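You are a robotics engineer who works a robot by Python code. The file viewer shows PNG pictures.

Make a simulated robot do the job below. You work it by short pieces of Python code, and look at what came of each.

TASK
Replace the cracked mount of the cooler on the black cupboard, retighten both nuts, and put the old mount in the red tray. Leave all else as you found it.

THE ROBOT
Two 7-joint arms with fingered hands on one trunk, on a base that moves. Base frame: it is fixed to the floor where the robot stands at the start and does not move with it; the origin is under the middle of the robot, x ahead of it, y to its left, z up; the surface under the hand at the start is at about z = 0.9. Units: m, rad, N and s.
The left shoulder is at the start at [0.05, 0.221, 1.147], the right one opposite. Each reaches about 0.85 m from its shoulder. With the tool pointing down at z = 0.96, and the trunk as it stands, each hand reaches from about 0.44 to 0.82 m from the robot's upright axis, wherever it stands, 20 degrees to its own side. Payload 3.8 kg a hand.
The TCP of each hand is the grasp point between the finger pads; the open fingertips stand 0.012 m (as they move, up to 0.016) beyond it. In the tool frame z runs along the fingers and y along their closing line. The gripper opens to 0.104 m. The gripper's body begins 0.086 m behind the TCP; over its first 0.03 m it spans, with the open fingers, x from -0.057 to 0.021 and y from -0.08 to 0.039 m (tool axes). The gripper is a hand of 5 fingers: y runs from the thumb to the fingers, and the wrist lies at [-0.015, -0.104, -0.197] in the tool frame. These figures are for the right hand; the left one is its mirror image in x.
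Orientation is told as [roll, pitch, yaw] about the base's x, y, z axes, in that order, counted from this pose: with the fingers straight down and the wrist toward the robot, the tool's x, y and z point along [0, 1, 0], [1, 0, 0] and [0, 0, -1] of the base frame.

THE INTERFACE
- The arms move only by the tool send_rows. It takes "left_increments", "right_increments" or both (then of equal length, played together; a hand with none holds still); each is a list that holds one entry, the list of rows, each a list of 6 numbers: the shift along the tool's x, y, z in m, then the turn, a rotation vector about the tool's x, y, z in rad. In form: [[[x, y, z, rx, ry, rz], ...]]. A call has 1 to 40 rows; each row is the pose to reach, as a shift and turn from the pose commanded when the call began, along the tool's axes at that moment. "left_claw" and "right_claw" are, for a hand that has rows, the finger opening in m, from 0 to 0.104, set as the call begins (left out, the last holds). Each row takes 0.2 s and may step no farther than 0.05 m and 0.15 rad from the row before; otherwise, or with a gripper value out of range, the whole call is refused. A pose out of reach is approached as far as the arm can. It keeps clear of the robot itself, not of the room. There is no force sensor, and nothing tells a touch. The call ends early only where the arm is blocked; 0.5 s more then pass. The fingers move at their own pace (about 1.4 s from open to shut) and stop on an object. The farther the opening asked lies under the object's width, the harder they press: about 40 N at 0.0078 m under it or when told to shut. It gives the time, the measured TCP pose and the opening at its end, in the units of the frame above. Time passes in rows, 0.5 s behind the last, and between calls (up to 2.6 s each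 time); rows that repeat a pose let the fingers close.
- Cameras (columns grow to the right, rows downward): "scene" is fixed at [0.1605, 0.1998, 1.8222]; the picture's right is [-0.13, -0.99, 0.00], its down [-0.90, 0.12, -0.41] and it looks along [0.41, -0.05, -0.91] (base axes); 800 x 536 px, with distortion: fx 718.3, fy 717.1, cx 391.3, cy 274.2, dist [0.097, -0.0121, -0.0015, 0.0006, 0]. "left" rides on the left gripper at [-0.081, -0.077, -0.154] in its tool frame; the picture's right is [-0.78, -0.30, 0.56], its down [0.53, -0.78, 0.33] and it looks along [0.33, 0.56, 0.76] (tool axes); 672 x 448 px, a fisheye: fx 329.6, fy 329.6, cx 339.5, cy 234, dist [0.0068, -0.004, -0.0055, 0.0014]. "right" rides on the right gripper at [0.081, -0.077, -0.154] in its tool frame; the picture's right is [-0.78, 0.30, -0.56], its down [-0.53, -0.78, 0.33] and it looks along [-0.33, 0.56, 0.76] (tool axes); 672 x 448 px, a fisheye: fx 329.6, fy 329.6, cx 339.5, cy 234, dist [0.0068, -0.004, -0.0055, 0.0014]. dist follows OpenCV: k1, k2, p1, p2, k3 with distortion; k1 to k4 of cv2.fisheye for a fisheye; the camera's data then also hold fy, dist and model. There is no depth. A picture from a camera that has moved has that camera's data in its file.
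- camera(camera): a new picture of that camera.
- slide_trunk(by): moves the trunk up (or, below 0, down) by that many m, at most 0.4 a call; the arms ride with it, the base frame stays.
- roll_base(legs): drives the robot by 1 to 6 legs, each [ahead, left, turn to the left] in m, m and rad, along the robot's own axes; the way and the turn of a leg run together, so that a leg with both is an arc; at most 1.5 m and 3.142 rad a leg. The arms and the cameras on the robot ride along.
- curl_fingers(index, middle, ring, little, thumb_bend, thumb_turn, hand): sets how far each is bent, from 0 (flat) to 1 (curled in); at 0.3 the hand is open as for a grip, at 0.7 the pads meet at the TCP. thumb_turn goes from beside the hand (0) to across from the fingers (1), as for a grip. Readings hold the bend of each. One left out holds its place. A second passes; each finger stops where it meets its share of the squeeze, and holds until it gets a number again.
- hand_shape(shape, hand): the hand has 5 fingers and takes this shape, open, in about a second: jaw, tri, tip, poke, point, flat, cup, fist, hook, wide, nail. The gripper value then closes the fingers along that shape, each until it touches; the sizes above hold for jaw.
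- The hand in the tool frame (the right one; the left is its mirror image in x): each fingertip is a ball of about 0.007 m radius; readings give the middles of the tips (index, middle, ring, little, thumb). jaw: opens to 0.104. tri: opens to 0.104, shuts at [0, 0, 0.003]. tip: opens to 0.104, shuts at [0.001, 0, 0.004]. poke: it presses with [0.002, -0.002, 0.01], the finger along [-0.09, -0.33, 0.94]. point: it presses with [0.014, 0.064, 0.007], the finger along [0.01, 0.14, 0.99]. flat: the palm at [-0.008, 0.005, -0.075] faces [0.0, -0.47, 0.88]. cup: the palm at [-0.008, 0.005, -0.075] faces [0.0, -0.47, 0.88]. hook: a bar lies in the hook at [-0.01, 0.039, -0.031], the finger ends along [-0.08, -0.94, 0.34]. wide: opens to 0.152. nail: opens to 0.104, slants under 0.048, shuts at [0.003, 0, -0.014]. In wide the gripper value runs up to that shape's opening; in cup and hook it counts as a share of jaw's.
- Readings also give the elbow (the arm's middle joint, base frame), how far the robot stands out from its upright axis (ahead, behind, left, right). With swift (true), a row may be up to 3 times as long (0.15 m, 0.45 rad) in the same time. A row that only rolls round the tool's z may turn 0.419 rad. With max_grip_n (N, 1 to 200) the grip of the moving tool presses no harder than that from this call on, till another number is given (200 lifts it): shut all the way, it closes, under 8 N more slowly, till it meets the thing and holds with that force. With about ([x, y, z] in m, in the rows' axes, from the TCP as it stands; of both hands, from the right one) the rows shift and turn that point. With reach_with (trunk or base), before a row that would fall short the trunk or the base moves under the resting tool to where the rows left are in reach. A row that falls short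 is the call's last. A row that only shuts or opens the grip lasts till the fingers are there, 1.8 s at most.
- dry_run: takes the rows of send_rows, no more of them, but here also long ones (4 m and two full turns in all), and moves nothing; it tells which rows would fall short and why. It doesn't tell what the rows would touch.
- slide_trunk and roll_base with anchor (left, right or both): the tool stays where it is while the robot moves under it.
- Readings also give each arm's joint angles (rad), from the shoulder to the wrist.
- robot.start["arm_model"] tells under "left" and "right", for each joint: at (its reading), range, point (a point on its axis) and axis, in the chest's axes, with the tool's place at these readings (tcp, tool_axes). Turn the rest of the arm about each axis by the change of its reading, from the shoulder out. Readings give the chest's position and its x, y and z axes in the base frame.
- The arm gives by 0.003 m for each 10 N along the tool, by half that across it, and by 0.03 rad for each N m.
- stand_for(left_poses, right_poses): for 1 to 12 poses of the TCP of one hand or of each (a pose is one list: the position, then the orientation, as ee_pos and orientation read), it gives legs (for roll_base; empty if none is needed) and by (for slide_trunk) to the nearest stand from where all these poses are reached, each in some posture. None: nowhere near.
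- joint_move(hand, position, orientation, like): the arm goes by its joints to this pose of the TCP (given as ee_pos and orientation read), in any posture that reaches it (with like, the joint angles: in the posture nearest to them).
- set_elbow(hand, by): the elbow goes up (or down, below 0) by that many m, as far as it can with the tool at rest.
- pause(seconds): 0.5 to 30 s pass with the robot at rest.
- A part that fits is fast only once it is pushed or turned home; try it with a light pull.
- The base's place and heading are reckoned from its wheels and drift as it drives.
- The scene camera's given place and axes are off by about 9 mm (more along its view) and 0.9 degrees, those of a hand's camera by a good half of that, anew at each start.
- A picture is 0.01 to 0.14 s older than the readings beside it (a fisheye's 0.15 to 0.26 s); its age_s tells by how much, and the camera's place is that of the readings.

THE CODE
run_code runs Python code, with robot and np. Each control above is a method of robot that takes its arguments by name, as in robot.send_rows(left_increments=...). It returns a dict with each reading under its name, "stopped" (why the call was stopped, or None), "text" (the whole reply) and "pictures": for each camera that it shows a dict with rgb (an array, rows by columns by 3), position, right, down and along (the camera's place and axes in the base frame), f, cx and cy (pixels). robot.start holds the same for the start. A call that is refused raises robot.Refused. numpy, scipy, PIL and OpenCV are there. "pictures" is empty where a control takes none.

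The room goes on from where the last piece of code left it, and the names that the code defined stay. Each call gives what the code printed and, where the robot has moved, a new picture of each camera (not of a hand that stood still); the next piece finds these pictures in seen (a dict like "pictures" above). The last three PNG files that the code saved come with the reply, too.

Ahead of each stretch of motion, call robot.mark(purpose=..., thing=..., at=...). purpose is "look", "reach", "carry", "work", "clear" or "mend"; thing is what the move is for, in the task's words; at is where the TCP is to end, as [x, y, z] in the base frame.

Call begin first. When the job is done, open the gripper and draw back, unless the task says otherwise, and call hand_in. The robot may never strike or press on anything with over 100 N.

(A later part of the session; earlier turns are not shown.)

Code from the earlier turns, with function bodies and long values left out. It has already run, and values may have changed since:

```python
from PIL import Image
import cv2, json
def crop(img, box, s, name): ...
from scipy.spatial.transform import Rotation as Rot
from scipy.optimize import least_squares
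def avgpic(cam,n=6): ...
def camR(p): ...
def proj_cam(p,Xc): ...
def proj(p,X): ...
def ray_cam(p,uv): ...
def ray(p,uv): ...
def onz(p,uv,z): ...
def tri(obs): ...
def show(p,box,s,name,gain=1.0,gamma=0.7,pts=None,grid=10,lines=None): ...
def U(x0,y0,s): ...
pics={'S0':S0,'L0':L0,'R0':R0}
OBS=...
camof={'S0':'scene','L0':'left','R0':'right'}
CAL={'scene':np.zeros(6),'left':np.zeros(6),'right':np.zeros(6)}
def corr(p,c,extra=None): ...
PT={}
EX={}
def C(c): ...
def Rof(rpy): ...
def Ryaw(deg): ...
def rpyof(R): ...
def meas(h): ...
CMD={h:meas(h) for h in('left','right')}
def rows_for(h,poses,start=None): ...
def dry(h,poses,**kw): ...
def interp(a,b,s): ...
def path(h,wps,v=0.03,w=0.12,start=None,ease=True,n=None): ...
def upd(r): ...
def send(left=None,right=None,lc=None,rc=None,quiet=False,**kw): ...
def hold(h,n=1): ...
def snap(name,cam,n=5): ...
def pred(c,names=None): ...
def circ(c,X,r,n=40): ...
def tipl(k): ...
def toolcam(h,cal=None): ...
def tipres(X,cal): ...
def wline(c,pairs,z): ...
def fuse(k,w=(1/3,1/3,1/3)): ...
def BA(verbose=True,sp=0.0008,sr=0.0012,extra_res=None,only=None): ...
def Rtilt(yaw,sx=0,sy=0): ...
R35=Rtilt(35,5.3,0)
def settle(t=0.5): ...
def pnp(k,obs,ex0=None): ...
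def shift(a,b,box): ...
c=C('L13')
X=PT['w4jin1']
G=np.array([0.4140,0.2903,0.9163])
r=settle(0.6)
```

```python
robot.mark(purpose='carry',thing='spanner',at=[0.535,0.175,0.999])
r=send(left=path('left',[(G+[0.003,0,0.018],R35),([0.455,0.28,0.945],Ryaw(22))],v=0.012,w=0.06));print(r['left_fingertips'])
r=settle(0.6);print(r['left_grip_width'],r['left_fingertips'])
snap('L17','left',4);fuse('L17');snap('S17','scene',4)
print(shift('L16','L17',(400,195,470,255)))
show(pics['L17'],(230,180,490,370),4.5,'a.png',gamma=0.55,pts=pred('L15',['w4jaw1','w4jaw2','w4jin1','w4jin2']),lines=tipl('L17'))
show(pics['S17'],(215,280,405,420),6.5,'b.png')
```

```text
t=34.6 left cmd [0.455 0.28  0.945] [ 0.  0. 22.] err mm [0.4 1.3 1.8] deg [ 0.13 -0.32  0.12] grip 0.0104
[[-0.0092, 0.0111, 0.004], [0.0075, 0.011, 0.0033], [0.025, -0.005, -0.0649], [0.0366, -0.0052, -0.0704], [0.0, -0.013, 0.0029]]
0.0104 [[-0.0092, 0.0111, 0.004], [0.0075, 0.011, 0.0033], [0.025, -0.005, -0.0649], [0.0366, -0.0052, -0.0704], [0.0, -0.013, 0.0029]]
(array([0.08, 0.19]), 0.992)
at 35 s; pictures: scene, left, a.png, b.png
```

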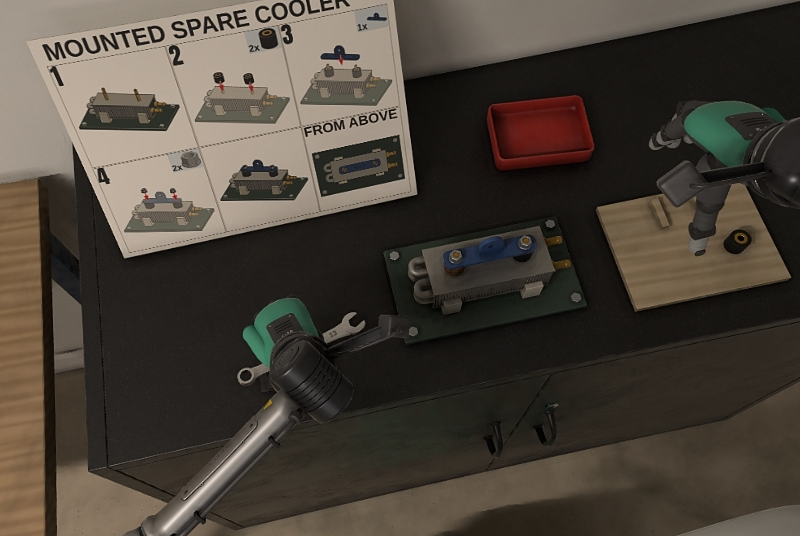

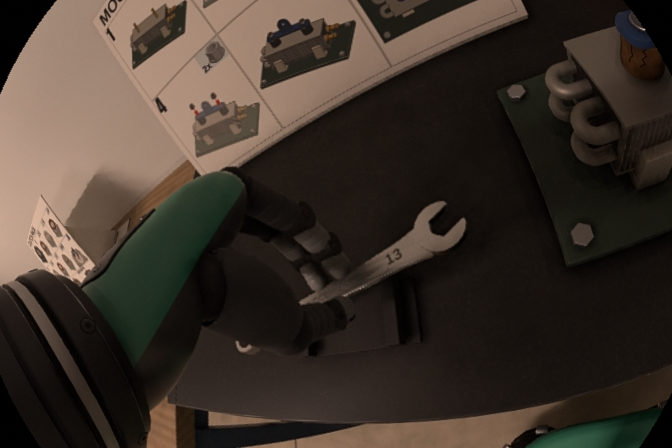

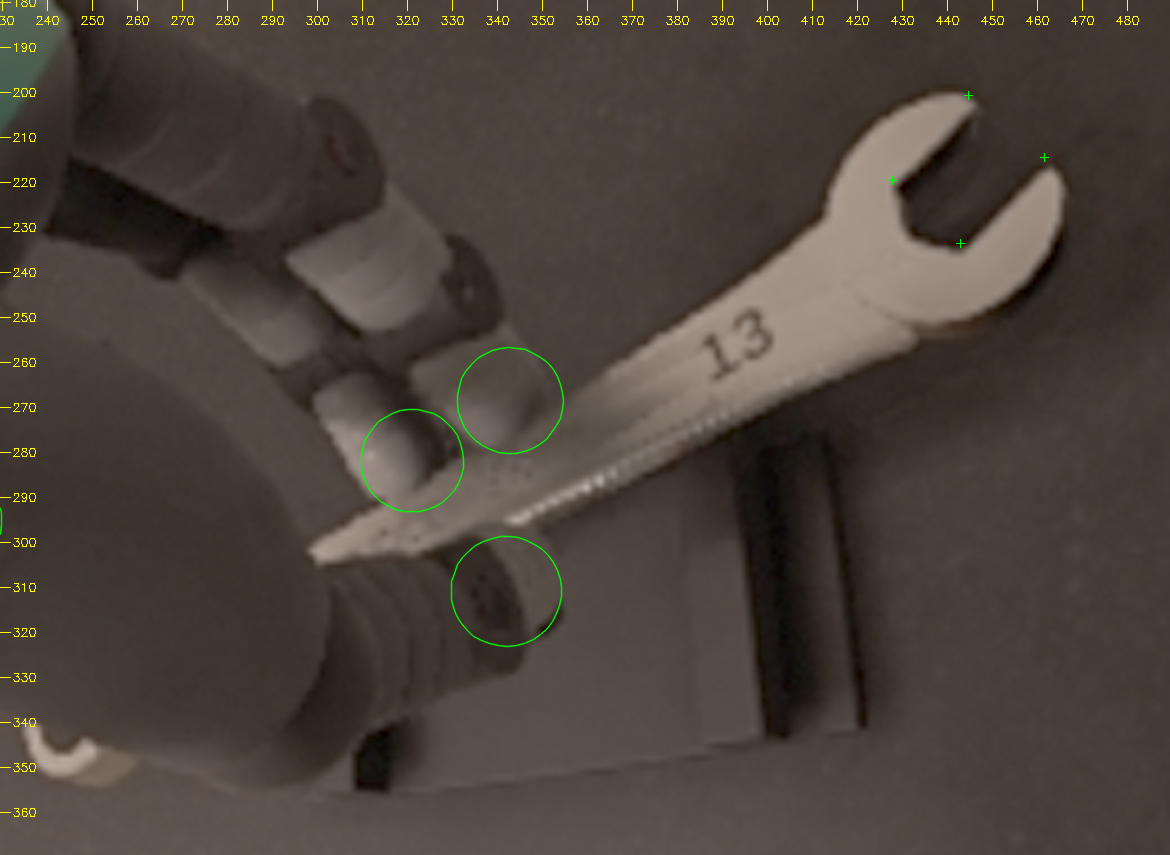

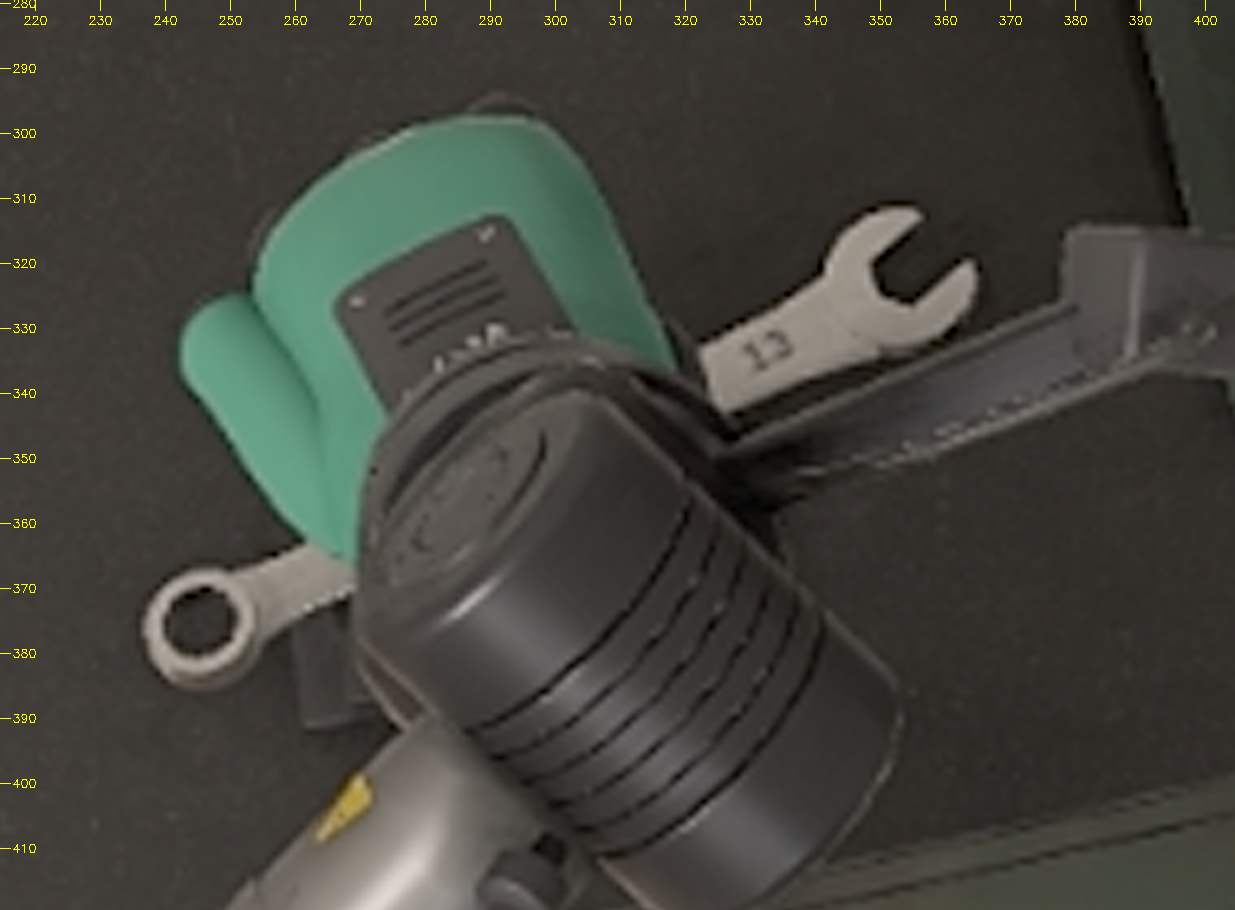

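```python
def rectify(c,O,ex,ey,xr,yr,res=0.0001,img=None):
    xs=np.arange(xr[0],xr[1],res);ys=np.arange(yr[1],yr[0],-res)
    XX,YY=np.meshgrid(xs,ys);X=O+XX.reshape(-1,1)*ex+YY.reshape(-1,1)*ey
    uv=proj(c,X).astype(np.float32)
    return cv2.remap((c['f32'] if img is None else img).astype(np.float32),uv[:,0].reshape(XX.shape),uv[:,1].reshape(XX.shape),cv2.INTER_CUBIC)
def tob(im,gamma=0.6,gain=1): return (np.clip(im*gain/255,0,1)**gamma*255).astype(np.uint8).copy()
l7=U(260,170,5)
EX['L7']=pnp('L7',{'w2jaw1':l7(913,165),'w2jaw2':l7(1001,234),'rbaseFR':l7(881,697),'bar2FR':l7(766,712)});print(EX['L7'])
c=C('L7');a=np.radians(15.6);ex=np.array([np.sin(a),-np.cos(a),0]);ey=np.array([np.cos(a),np.sin(a),0])
O=np.array([0.4690,0.2290,PT['w2jaw1'][2]])
im=rectify(c,O,ex,ey,(-0.04,0.02),(-0.02,0.02),0.00005)
b=tob(im)
for x in range(-40,21,5): cv2.line(b,(int((x+40)*20),0),(int((x+40)*20),12),(255,255,0));cv2.putText(b,str(x),(int((x+40)*20)-8,26),0,0.4,(255,255,0))
for y in range(-20,21,5): cv2.line(b,(0,int((20-y)*20)),(12,int((20-y)*20)),(255,255,0));cv2.putText(b,str(y),(14,int((20-y)*20)+4),0,0.4,(255,255,0))
Image.fromarray(b).save('a.png')
HEADIM=im;HO,Hex,Hey=O,ex,ey
```

```text
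[ 4.54112801e-05  1.29880568e-03 -5.61591947e-04 -1.21239756e-03
 -4.11569297e-04 -3.17963519e-04]
at 35 s; pictures: a.png
```

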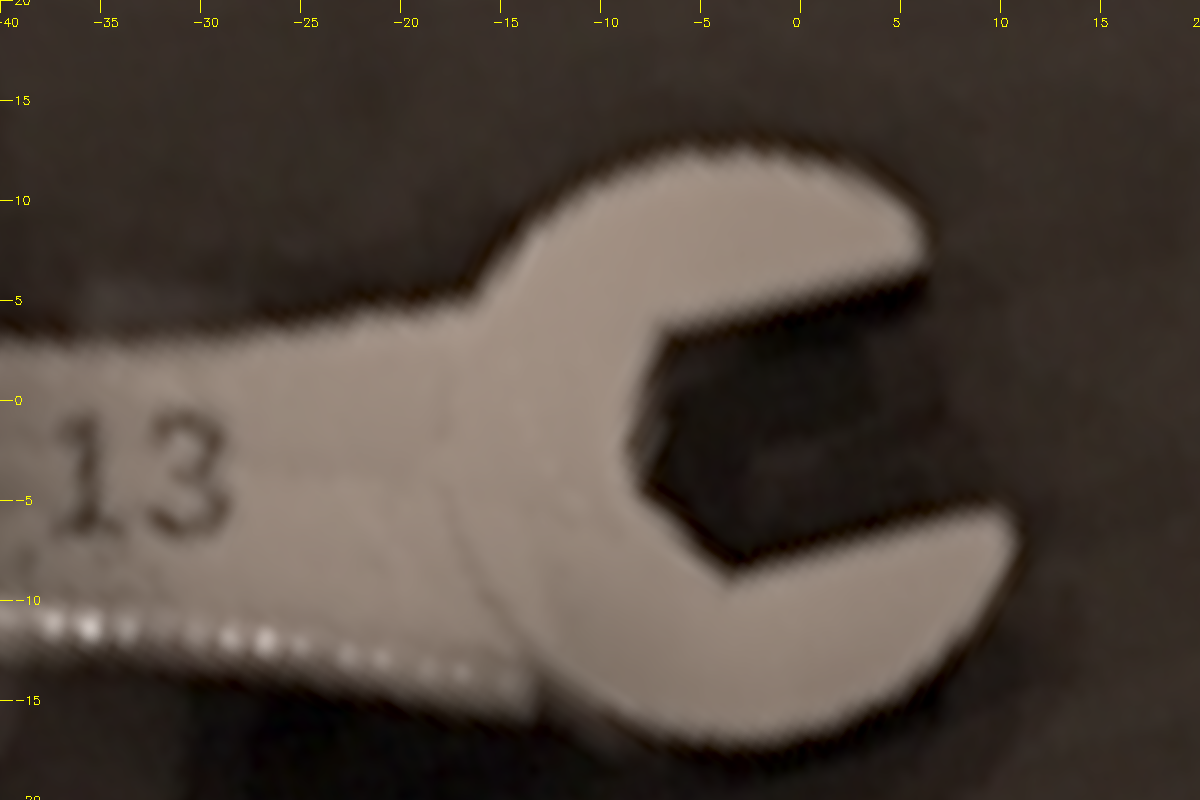

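```python
from scipy.ndimage import map_coordinates, gaussian_filter
g=HEADIM.mean(2)
bright=np.median(g[200:260,600:750]);dark=np.median(g[380:480,780:900]);print(bright,dark)
m=(g>(bright*0.9+dark)/2).astype(np.uint8)
cs,_=cv2.findContours(m,cv2.RETR_EXTERNAL,cv2.CHAIN_APPROX_NONE);ct=max(cs,key=len)[:,0,:].astype(float)
from scipy.ndimage import gaussian_filter1d
ct=gaussian_filter1d(ct,8,axis=0,mode='wrap')
xy=np.stack([ct[:,0]*0.05-40,20-ct[:,1]*0.05],1)/1000
tg=np.roll(xy,-6,0)-np.roll(xy,6,0);tg/=np.linalg.norm(tg,axis=1)[:,None]
nr=np.stack([tg[:,1],-tg[:,0]],1)
keep=(xy[:,0]>-0.0105)|((xy[:,0]>-0.015)&(xy[:,1]>0.006));keep&=(np.arange(len(xy))%14==0)
xy,nr=xy[keep],nr[keep]
# inner faces
up=xy[(xy[:,0]>-0.005)&(xy[:,0]<0.004)&(xy[:,1]>0)&(xy[:,1]<0.0075)];lo=xy[(xy[:,0]>-0.002)&(xy[:,0]<0.007)&(xy[:,1]<-0.004)&(xy[:,1]>-0.0095)]
pu=np.polyfit(up[:,0],up[:,1],1);pl=np.polyfit(lo[:,0],lo[:,1],1);print(np.degrees(np.arctan([pu[0],pl[0]])),(pu[1]-pl[1])*np.cos(np.radians(15)))
ja=np.arctan((pu[0]+pl[0])/2);seat=np.array([-0.00133,0]);seat[1]=(np.polyval(pu,seat[0])+np.polyval(pl,seat[0]))/2;print(seat)
Rj=np.array([[np.cos(ja),-np.sin(ja)],[np.sin(ja),np.cos(ja)]])
HP=np.c_[(xy-seat)@Rj,np.zeros(len(xy))];HN=np.c_[nr@Rj,np.zeros(len(xy))]
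if (HN[np.argmax(HP[:,1])][1]<0): HN=-HN
rg=onz(C('S6'),U(205,300,6.5)(186,556),HO[2]+0.002)-HO
RING=np.r_[(np.array([rg@Hex,rg@Hey])-seat)@Rj,0.002];print('ring',RING,np.linalg.norm(RING),np.degrees(np.arctan2(-RING[1],-RING[0])))
def edge_meas(c,X,N,rng=3.0,sign=-1):
    img=c['f32'].mean(2);uv=proj(c,X);d=proj(c,X+N*1e-4)-uv
    Tn=np.cross(N,c.get('_up',[0,0,1]));t=proj(c,X+Tn*1e-4)-uv;t/=np.linalg.norm(t,axis=1)[:,None]
    n=np.stack([t[:,1],-t[:,0]],1);n*=np.sign((n*d).sum(1))[:,None]
    s=np.arange(-rng,rng+0.01,0.1)
    P_=uv[:,None,:]+s[None,:,None]*n[:,None,:]
    v=map_coordinates(img,[P_[...,1],P_[...,0]],order=3,mode='nearest')
    gr=sign*np.gradient(gaussian_filter1d(v,4,axis=1,mode='nearest'),axis=1)*10
    i=gr.argmax(1);w=gr.max(1)
    ok=(i>0)&(i<len(s)-1)&(w>0.25*np.percentile(w,75))
    return uv+s[i][:,None]*n,n,ok
def fit_head(cams,p0,R0_,ringobs=None,prior=(0.004,0.1),iters=(4,2.5,1.5,1.5),mask=None):
    x=np.zeros(6)
    T=lambda x:(p0+x[:3],Rot.from_rotvec(x[3:]).as_matrix()@R0_)
    for rng in iters:
        p,R=T(x);ms=[]
        for c in cams:
            tg,n,ok=edge_meas(c,p+HP@R.T,HN@R.T,rng if c['model']=='fisheye' else min(rng,2.5))
            if mask is not None: ok&=mask
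            ms.append((tg,n,ok))
        def f(x):
            p,R=T(x);r=[]
            for c,(tg,n,ok) in zip(cams,ms): r.append((((proj(c,p+HP@R.T)-tg)*n).sum(1)[ok])/0.5)
            for c,uv in (ringobs or []): r.append((proj(c,p+R@RING)[0]-uv)/0.3)
            r.append(x/np.array([prior[0]]*3+[prior[1]]*3));return np.concatenate(r)
        s=least_squares(f,x,loss='cauchy',f_scale=1.0,x_scale=0.001);x=s.x
    return T(x)+(s,)
def wrench_lines(c,p,R): 
    t=np.linspace(0,2*np.pi,30)
    return [proj(c,p+HP@R.T),proj(c,p+(RING+0.0107*np.c_[np.cos(t),np.sin(t),0*t])@R.T)]
pm,Rm=CMD['left']
a=np.radians(15)
Rh0=np.array([[-np.cos(a),np.sin(a),0],[np.sin(a),np.cos(a),0],[0,0,-1]]).T;print(np.linalg.det(Rh0))
ph0=np.array([-0.0755,0.0,0.001])
cL=C('L17');cS=C('S17')
p,R,s=fit_head([cL,cS],pm+Rm@ph0,Rm@Rh0,ringobs=[(cS,U(215,280,6.5)(199,621))],iters=(6,4,2.5,1.5,1.5))
WH=(Rm.T@(p-pm),Rm.T@R);print(WH[0],np.degrees(Rot.from_matrix(WH[1]@Rh0.T).as_rotvec()),s.cost,len(s.fun))
show(cL,(220,180,490,370),4.5,'a.png',lines=wrench_lines(cL,p,R));show(cS,(225,290,385,400),7,'b.png',lines=wrench_lines(cS,p,R))
p2,R2,s=fit_head([cL],p,R,iters=(1.5,1.5));print(Rm.T@(p2-pm),np.degrees(Rot.from_matrix(Rm.T@R2@Rh0.T).as_rotvec()),s.cost,len(s.fun))
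```

```text
97.5529 5.2016664
[14.71905784 15.20533129] 0.013005463162422432
[-0.00133    -0.00170916]
ring [-0.14627227  0.03812459  0.002     ] 0.15117229331585322 -14.608626321278368
0.9999999999999999
[-0.07151873  0.00163295  0.00069009] [2.36460382 0.05254876 1.25607771] 14.516074331507063 258
[-0.07141984  0.00190025  0.00122383] [2.12984699 0.07289014 1.67990534] 8.423096834174094 131
at 35 s; pictures: a.png, b.png
```

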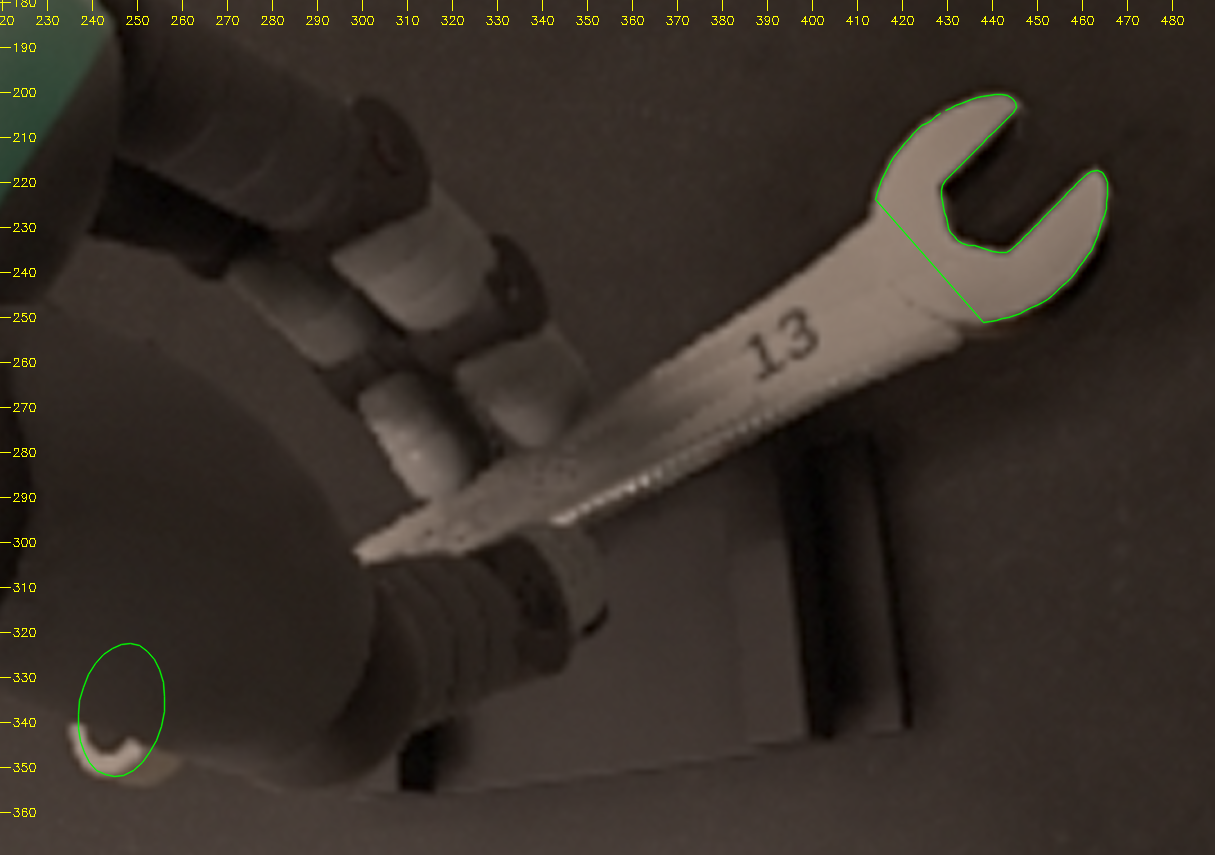

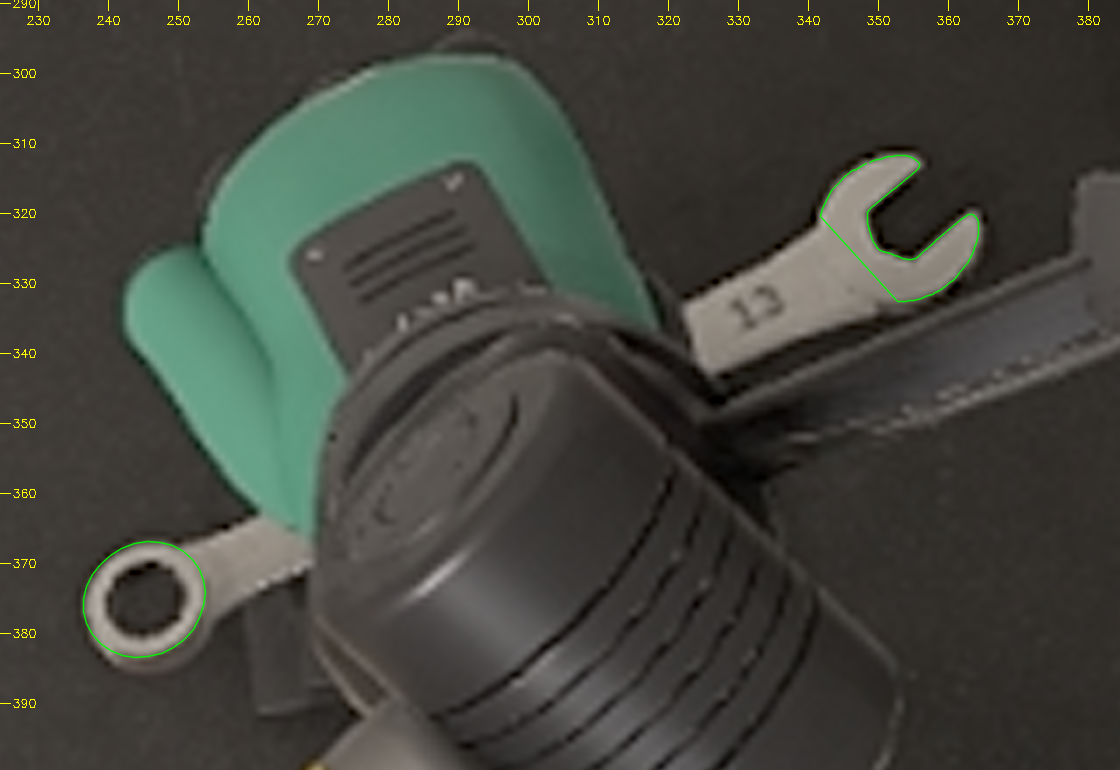

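```python
EXb=np.array([0,-1,0.]);EYb=np.array([1,0,0.])
def topview(c,O,half=0.014,res=0.00008,hexang=None,gamma=0.6):
    im=tob(rectify(c,O,EXb,EYb,(-half,half),(-half,half),res),gamma)
    n=im.shape[0]/2
    if hexang is not None:
        for a in np.radians(hexang+np.arange(6)*60):
            cv2.circle(im,(int(n-np.sin(a)*0.0075/res),int(n-np.cos(a)*0.0075/res)),2,(0,255,0),-1)
    cv2.drawMarker(im,(int(n),int(n)),(0,255,0),cv2.MARKER_CROSS,9,1)
    return im
rowsim=[np.hstack([topview(C(k),PT[nm]-[0,0,0.0005]) for k in('S0','L0','L1','R0')]) for nm in('studL','studR')]
Image.fromarray(np.vstack(rowsim)).save('a.png')
```

```text
at 35 s; pictures: a.png
```

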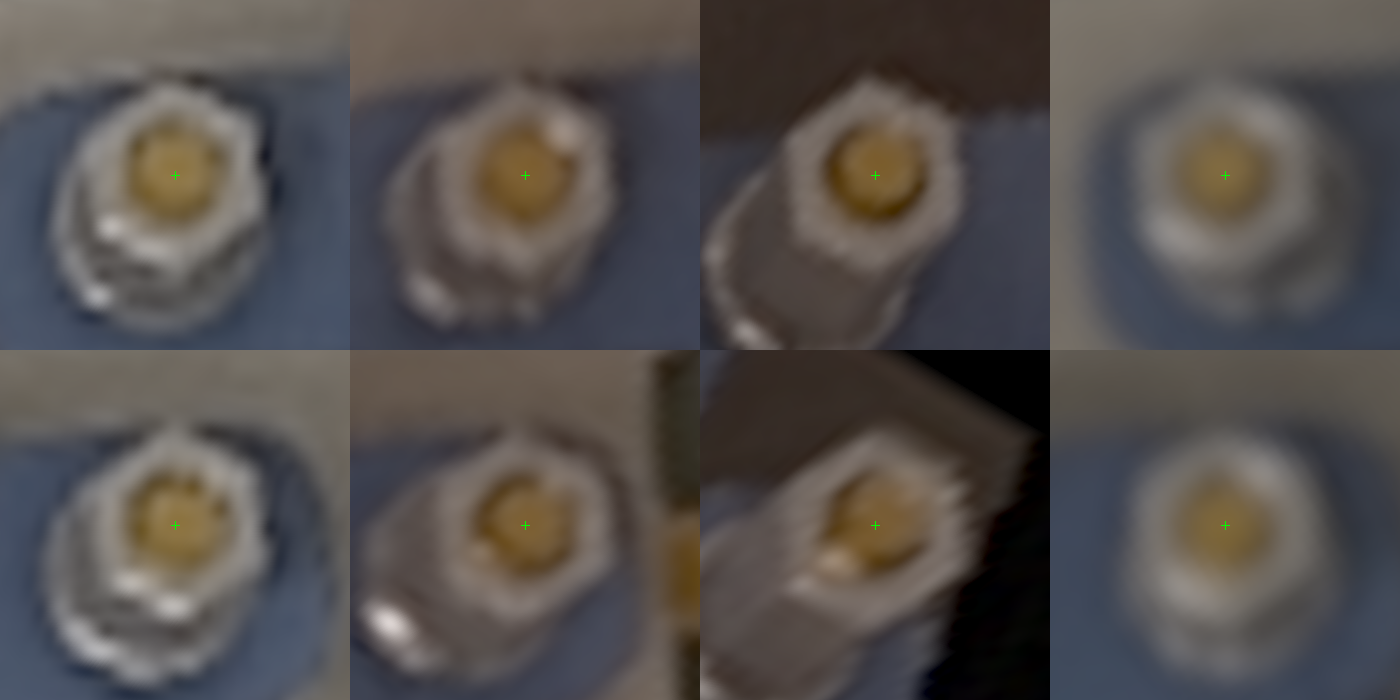

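```python
def Rz(d): return Rot.from_euler('z',d,degrees=True).as_matrix()
def wpose(seat,ang,WH_=None):
    "TCP pose that puts the jaw's seat (top face) at seat, jaw opening toward ang, level"
    ph,Rh=WH_ or WH
    R=Rz(ang)@Rh.T
    return np.array(seat)-R@ph,R
def dirv(a): return np.array([np.cos(np.radians(a)),np.sin(np.radians(a)),0])
NL=PT['studL'].copy();NR=PT['studR'].copy()
pre=wpose(NL-0.022*dirv(-115)+[0,0,-0.001],-115)
print(pre[0],np.degrees(rpyof(pre[1])))
mid=(np.array([0.50,0.24,1.005]),interp(CMD['left'],pre,0.45)[1])
ps=path('left',[mid,pre],v=0.022,w=0.11);print(len(ps),dry('left',ps)['text'])
robot.mark(purpose='carry',thing='spanner to the left nut',at=wpose(NL,-115)[0].tolist())
r=send(left=ps);r=settle(0.6);print(r['left_grip_width'],r['left_fingertips'])
snap('L18','left',6);fuse('L18');snap('S18','scene',4)
print(shift('L17','L18',(410,205,470,255)))
show(pics['L18'],(380,100,560,270),6.5,'a.png',pts=pred('L18'))
```

```text
[0.58746392 0.15469568 1.00095147] [ -0.07851098  -2.36383757 -38.74212411]
12 every row is in reach
left fingertips at the last pose, as now bent (base frame): [[0.591, 0.142, 0.999], [0.601, 0.155, 0.999], [0.597, 0.18, 1.067], [0.604, 0.19, 1.072], [0.578, 0.164, 0.999]]
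t=38.1 left cmd [0.5875 0.1547 1.001 ] [ -0.1  -2.4 -38.7] err mm [ 0.4 -0.2  1.7] deg [ 0.12 -0.07  0.02] grip 0.005
0.0002 [[-0.0088, 0.0033, 0.0042], [0.0079, 0.0034, 0.0041], [0.0252, -0.0075, -0.0591], [0.0368, -0.007, -0.0653], [-0.0005, -0.005, 0.0028]]
Traceback (most recent call last):
  File "code46", line 17, in <module>
    print(shift('L17','L18',(410,205,470,255)))
          ~~~~~^^^^^^^^^^^^^^^^^^^^^^^^^^^^^^^
  File "code39", line 22, in shift
    cc,W=cv2.findTransformECC(A,B,W,cv2.MOTION_TRANSLATION,(3,100,1e-6),None,1)
         ~~~~~~~~~~~~~~~~~~~~^^^^^^^^^^^^^^^^^^^^^^^^^^^^^^^^^^^^^^^^^^^^^^^^^^
cv2.error: OpenCV(4.12.0) /io/opencv/modules/video/src/ecc.cpp:589: error: (-7:Iterations do not converge) The algorithm stopped before its convergence. The correlation is going to be minimized. Images may be uncorrelated or non-overlapped in function 'findTransformECC'
at 44 s; pictures: scene, left
```

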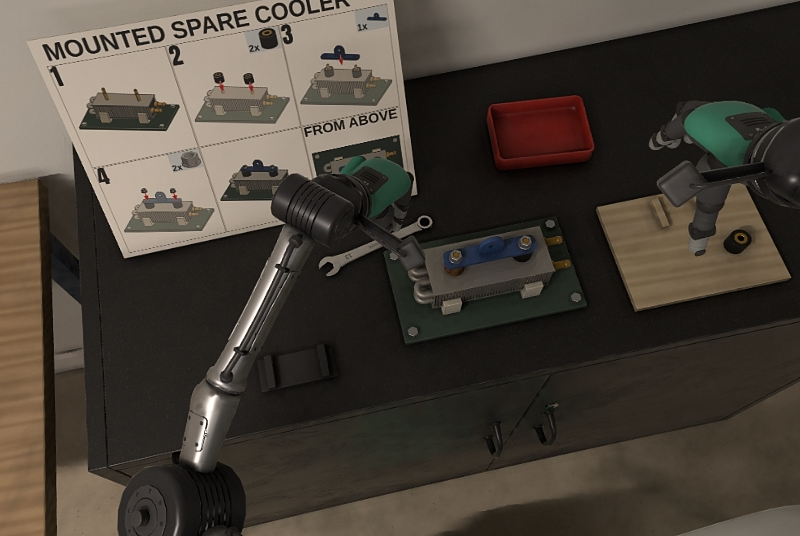

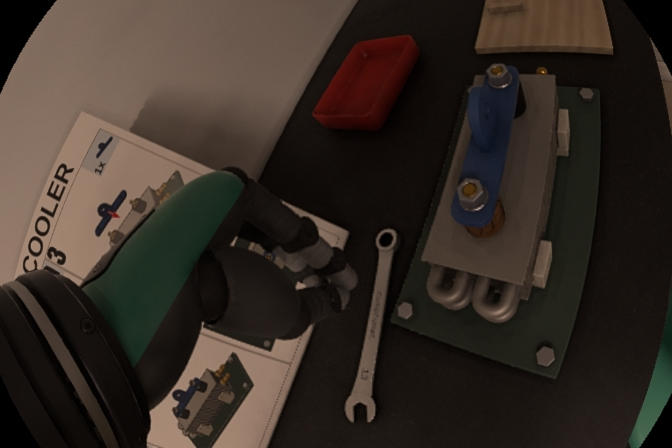

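```python
snap('L19','left',8);fuse('L19');snap('S19','scene',6)
show(pics['L19'],(430,40,620,260),5,'a.png',pts=pred('L19'))
show(pics['L19'],(310,200,580,440),4.5,'b.png',pts=pred('L19'))
show(pics['S19'],(305,195,455,295),8,'c.png',pts=pred('S19'))
for k in('L15','L16','L17'):
    pm,Rm=pics[k]['cmd'];p2,R2,s=fit_head([C(k)],pm+Rm@WH[0],Rm@WH[1],iters=(3,2,1.5));print(k,np.round(Rm.T@(p2-pm),4),np.round(np.degrees(Rot.from_matrix(Rm.T@R2@Rh0.T).as_rotvec()),1))
```

```text
L15 [-0.0722  0.0017 -0.0014] [ 1.3 -0.9  0.7]
L16 [-0.0721  0.0019  0.0013] [ 2.1 -0.3  1.5]
L17 [-0.0714  0.0018  0.0011] [2.2 0.1 1.6]
at 52 s; pictures: a.png, b.png, c.png
```

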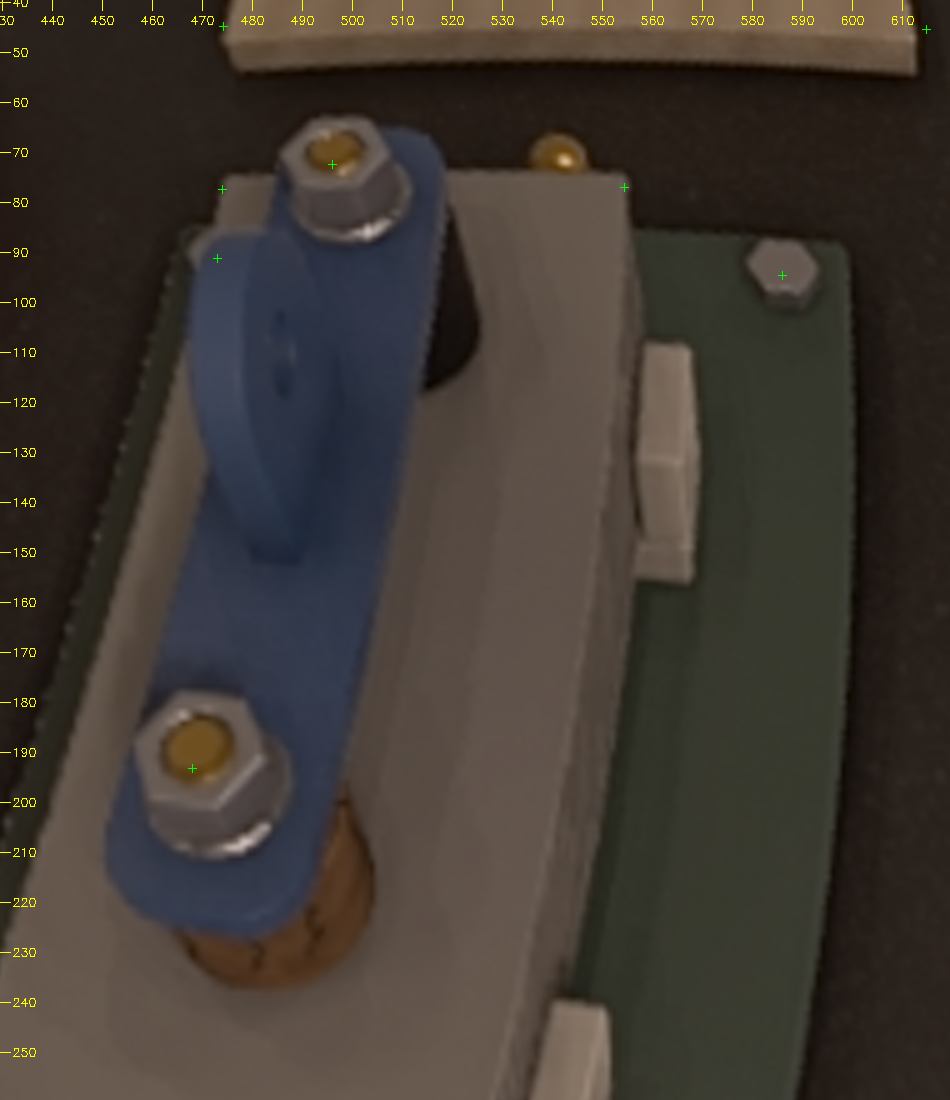

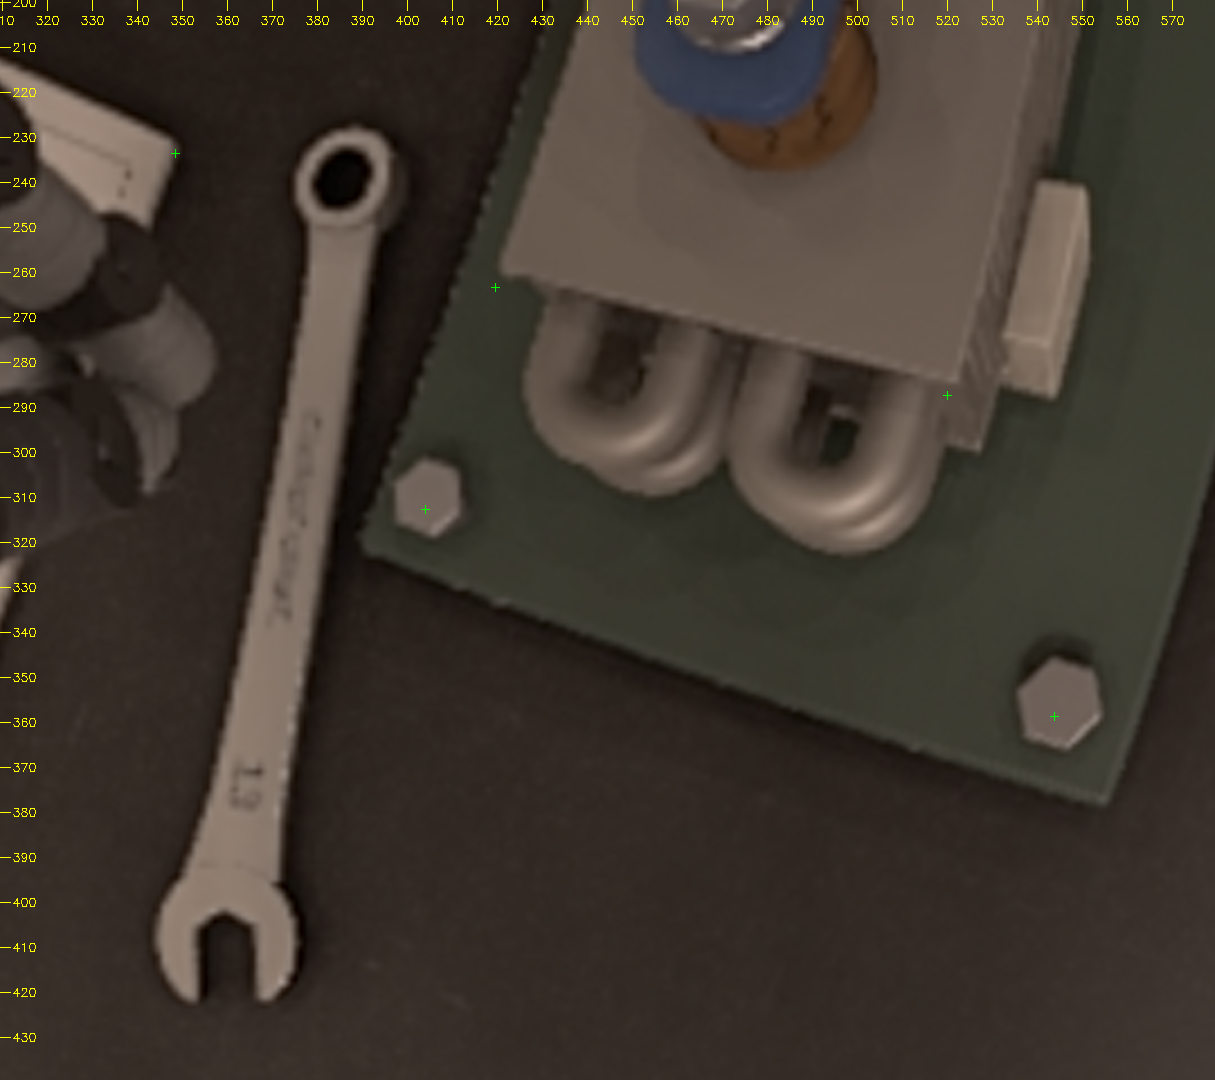

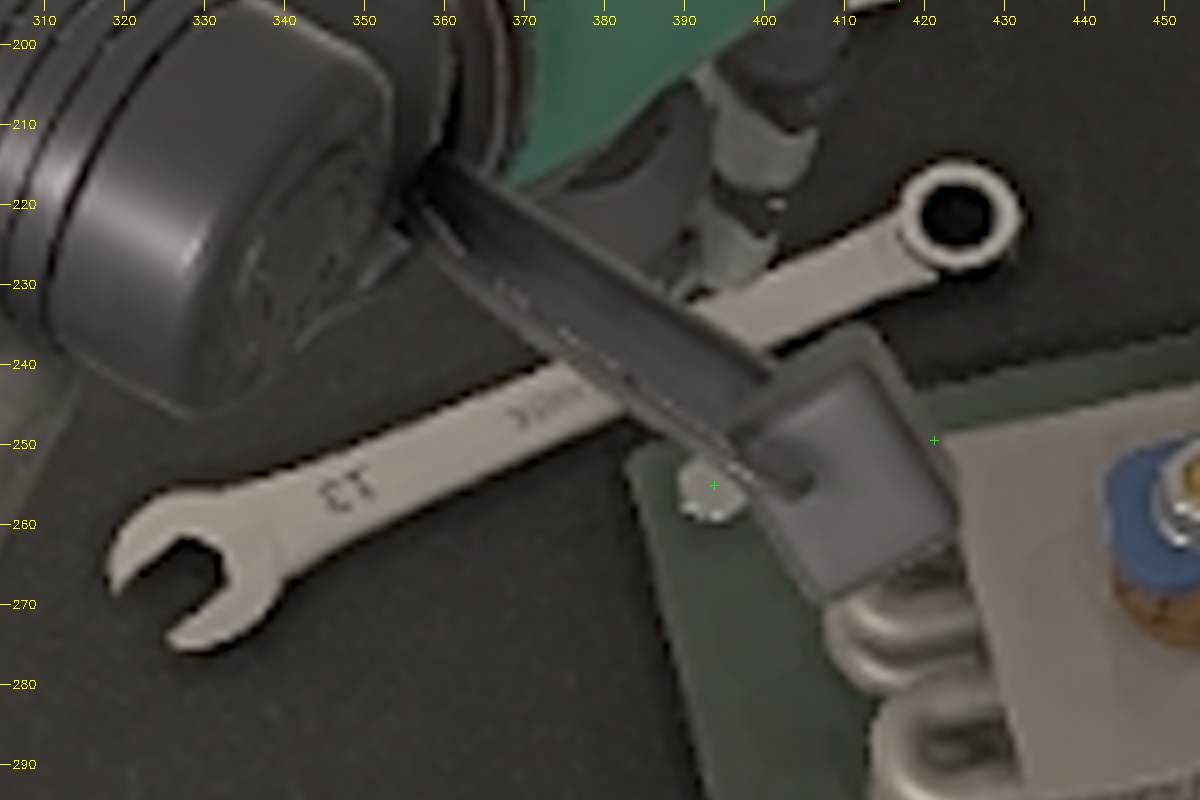

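```python
a5=U(430,40,5);b45=U(310,200,4.5);c8=U(305,195,8)
for k,uv in {'studL':a5(198,744),'studR':a5(336,151),'cBR':a5(220,175),'cFR':a5(628,173),'bFR':a5(783,267),'bBL':b45(428,496),'bFL':b45(1059,701),'cBL':b45(503,273),'cFL':b45(957,380),'boardBL':a5(222,33),'boardFL':a5(914,32)}.items(): OBS[k]['L19']=uv
OBS['bBL']['S19']=c8(712,488)
OBS['w5ring']={'L19':b45(342,177),'S19':c8(959,213)}
OBS['w5j1']={'L19':b45(197,1001),'S19':c8(117,596)};OBS['w5j2']={'L19':b45(260,1000),'S19':c8(167,637)}
OBS['pBL']={'L19':b45(360,549),'S19':c8(622,456)}
s=BA(extra_res=tipres,only=['studL','studR','sheet','w5ring','w5j1','w5j2','pBL','cBL','cFL','cFR','cBR','bBL','bFL','bFR','boardBL','boardFL','bar2FR','rbaseFR']);print(tipres.d)
def nutlines(c,top,ang,hh=0.0085,H=0.010,rf=0.0087):
    t=np.radians(ang+np.arange(7)*60);hx=np.c_[np.cos(t),np.sin(t),0*t]*0.0075
    u=np.linspace(0,2*np.pi,40);ci=np.c_[np.cos(u),np.sin(u),0*u]
    return [proj(c,top+hx),proj(c,top+ci*rf-[0,0,H])]
def bridgelines(c,z,half=0.0585,w=0.011,ctr=None,ang=None):
    ctr=(PT['studL']+PT['studR'])/2 if ctr is None else np.array(ctr)
    d=PT['studL']-PT['studR'];d[2]=0;d/=np.linalg.norm(d)
    if ang is not None: d=dirv(ang)
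    e=np.array([d[1],-d[0],0])
    pts=[ctr*[1,1,0]+[0,0,z]+a*half*d+b*w*e for a,b in[(1,1),(1,-1),(-1,-1),(-1,1),(1,1)]]
    return [proj(c,np.linspace(a,b,12)) for a,b in zip(pts,pts[1:])]
c=C('L19');zt=PT['studL'][2]
show(c,(435,165,515,245),12,'a.png',lines=nutlines(c,PT['studL'],5.2)+bridgelines(c,zt-0.010))
c=C('L1');show(c,(525,30,605,110),12,'b.png',lines=nutlines(c,PT['studL'],5.2)+bridgelines(c,zt-0.010))
```

```text
cost 80.06946481542535 EX {'L0': [-0.1, 0.4, 0.4, 0.5, -0.1, -0.3], 'R0': [-0.2, -0.1, 0.1, 0.1, 0.0, 0.2], 'L1': [0.1, -0.4, 4.9, 0.4, 0.7, -4.3], 'L2': [-0.3, -0.2, 1.1, 2.3, 1.0, 0.2], 'L3': [-0.1, -0.6, -0.3, -0.0, 0.1, -0.3], 'L5': [-0.3, 0.5, -0.4, 0.3, -0.2, 1.4], 'L6': [-0.2, 0.2, 0.4, 0.4, -0.2, -0.5], 'L10': [0.6, -0.3, -0.1, -0.2, -0.5, 0.7], 'L11': [0.7, -0.4, -0.3, -0.5, -0.0, 1.0], 'L12': [-0.2, -0.5, 1.0, 0.1, 0.2, -13.4], 'L19': [-0.2, 0.9, -0.3, -0.1, 0.6, 0.3]}
scene [ 0.0006  0.0084  0.0049 -0.0036 -0.0092 -0.0027] sd [0.0029 0.0033 0.0027 0.0034 0.0031 0.0022]
left [ 0.0041  0.0034 -0.004   0.0044 -0.0041  0.0022] sd [0.0011 0.001  0.0012 0.002  0.0024 0.0021]
right [ 0.0028  0.0005 -0.0011  0.0046 -0.0023 -0.001 ] sd [0.0013 0.0013 0.0017 0.0033 0.0034 0.0022]
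studL [0.5333 0.0773 1.0021] sd [1.1 0.6 1.5] {}
studR [ 0.5416 -0.0122  1.002 ] sd [1.1 0.7 1.5] {}
cBL [0.5628 0.1157 0.9648] sd [1.1 0.6 1.5] {'L0': [0.6, 0.1]}
cBR [ 0.5792 -0.0444  0.9649] sd [1.2 0.8 1.5] {}
cFR [ 0.5113 -0.0508  0.9648] sd [1.1 0.8 1.5] {'L0': [0.7, -0.3], 'R0': [-0.6, 0.1]}
cFL [0.4968 0.1089 0.9649] sd [1.  0.6 1.4] {'L0': [-0.7, 0.3]}
bFR [ 0.4906 -0.0842  0.9144] sd [1.2 0.8 1.5] {}
bFL [0.4701 0.1389 0.9144] sd [1.  0.6 1.5] {}
bBL [0.5835 0.1495 0.9144] sd [1.2 0.6 1.5] {'L12': [0.6, -0.1]}
boardBL [ 0.6227 -0.1444  0.915 ] sd [1.5 1.1 1.8] {}
boardFL [ 0.464  -0.1582  0.915 ] sd [1.3 1.1 1.8] {'R0': [0.8, -0.1]}
sheet [0.682  0.1032 0.9037] sd [1.7 0.8 2. ] {}
bar2FR [0.4244 0.2534 0.9157] sd [1.  0.8 1.4] {'L6': [0.4, 1.4]}
rbaseFR [0.425  0.2435 0.9055] sd [1.  0.8 1.4] {'L12': [-0.6, -0.5]}
w5ring [0.6357 0.0989 0.9059] sd [3.3 1.1 4.9] {}
w5j1 [0.581  0.2546 0.9068] sd [1.6 1.  2.5] {'S19': [-0.1, -1.2]}
w5j2 [0.5702 0.2467 0.9071] sd [1.5 1.  2.5] {}
pBL [0.5975 0.1642 0.9024] sd [3.4 0.8 6.2] {}
[ 8.80064418e-05 -2.17520440e-03 -2.44285384e-03]
at 52 s; pictures: a.png, b.png
```

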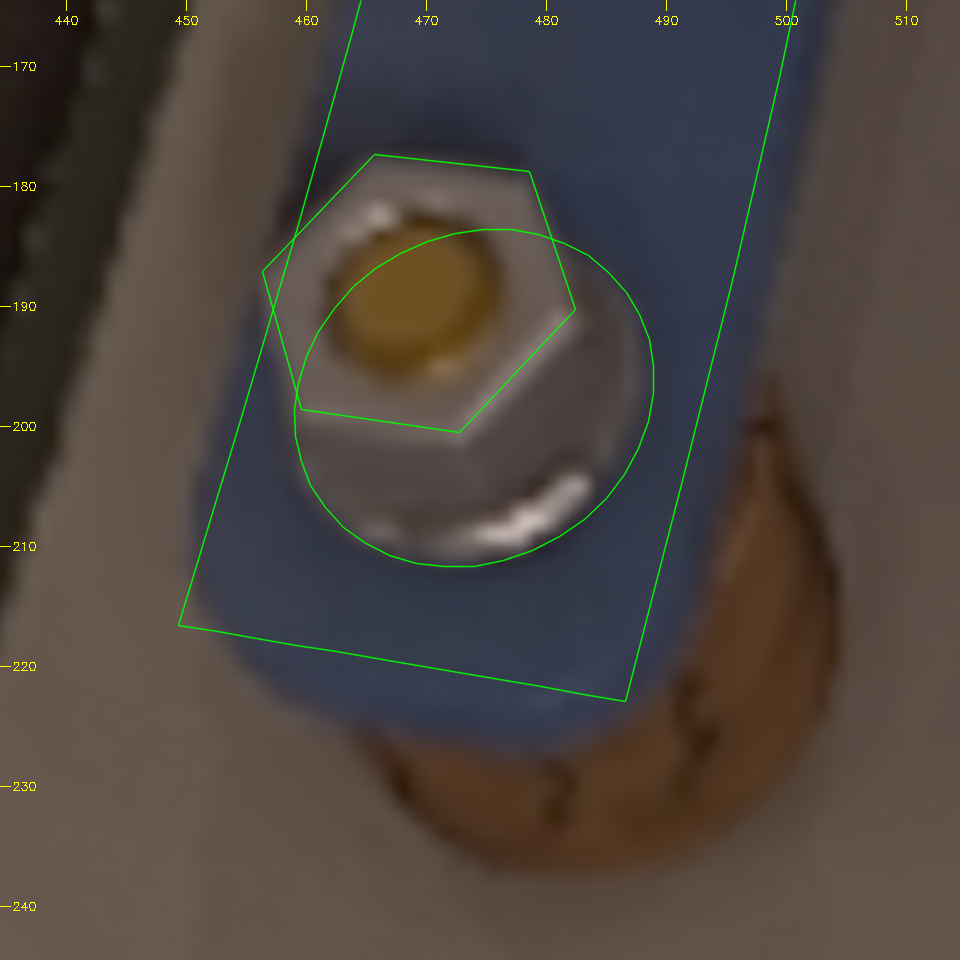

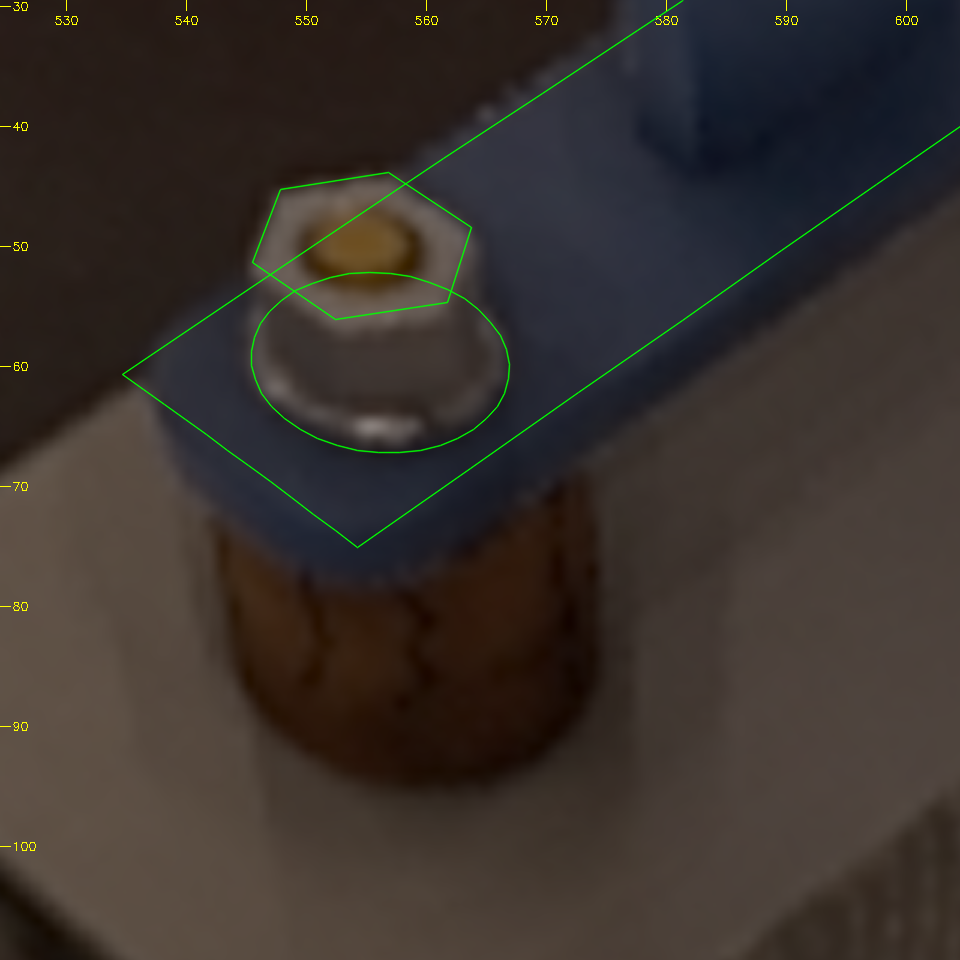

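```python
TZ=0.9035
cL=C('L19');cS=C('S19')
rg=onz(cL,OBS['w5ring']['L19'],TZ+0.0095);jm=(onz(cL,OBS['w5j1']['L19'],TZ+0.006)+onz(cL,OBS['w5j2']['L19'],TZ+0.006))/2
d=jm-rg;a0=np.degrees(np.arctan2(d[1],d[0]))-1.4
p,R,s=fit_head([cL,cS],jm-0.009*dirv(a0+15),Rz(a0+15),ringobs=[(cS,OBS['w5ring']['S19']),(cL,OBS['w5ring']['L19'])],iters=(4,2.5,1.5))
rg=p+R@RING;d=p-rg;a0=np.degrees(np.arctan2(d[1],d[0]));print(p,rg,a0,np.degrees(Rot.from_matrix(Rz(-a0-14.6)@R).as_rotvec()))
Gxy=rg+0.093*dirv(a0);print(Gxy, onz(cL,OBS['pBL']['L19'],0.9105))
yaw=a0-90
robot.mark(purpose='mend',thing='spanner',at=[Gxy[0],Gxy[1],0.905])
r=robot.hand_shape(shape='nail',hand='left');upd(r);print(r['left_fingertips'])
ps=path('left',[([Gxy[0]-0.003,Gxy[1]-0.003,0.985],Ryaw(yaw-15)),([Gxy[0],Gxy[1],0.94],Ryaw(yaw))],v=0.02,w=0.13)
print(dry('left',ps+[(np.array([Gxy[0],Gxy[1],0.90]),Ryaw(yaw))])['text'])
r=send(left=ps,lc=0.023);r=settle(0.5);print(r['left_grip_width'],r['left_fingertips'],r['left_bend'])
snap('L20','left',5);fuse('L20')
show(pics['L20'],(250,170,520,380),4.5,'a.png',gamma=0.55,lines=tipl('L20')+wrench_lines(C('L20'),p,R))
W5=(p,R)
```

```text
[0.58144834 0.24247088 0.90727307] [0.63158238 0.09993799 0.91217353] 109.37864399050392 [-2.11008142  1.68594864  0.06494681]
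[0.6007241  0.1876692  0.91217353] [0.59335535 0.16355128 0.9105    ]
[[-0.0026, 0.0525, 0.0042], [0.0091, -0.0042, -0.0455], [0.0253, -0.0054, -0.0583], [0.0361, -0.0088, -0.064], [-0.0001, -0.0559, 0.0034]]
every row is in reach
left fingertips at the last pose, as now bent (base frame): [[0.656, 0.208, 0.899], [0.594, 0.196, 0.948], [0.588, 0.21, 0.959], [0.581, 0.22, 0.963], [0.545, 0.169, 0.899]]
t=56.8 left cmd [0.6007 0.1877 0.94  ] [ 0.   0.  19.4] err mm [0.5 2.1 2.4] deg [ 0.02 -0.05  0.16] grip 0.023
0.023 [[-0.0027, 0.0179, -0.0132], [0.0084, -0.0039, -0.0471], [0.0244, -0.0068, -0.0563], [0.0366, -0.0085, -0.0608], [-0.0025, -0.0189, -0.0149]] [0.71, 0.93, 0.95, 0.96, 0.5, 1.0]
at 57 s; pictures: scene, left, a.png
```

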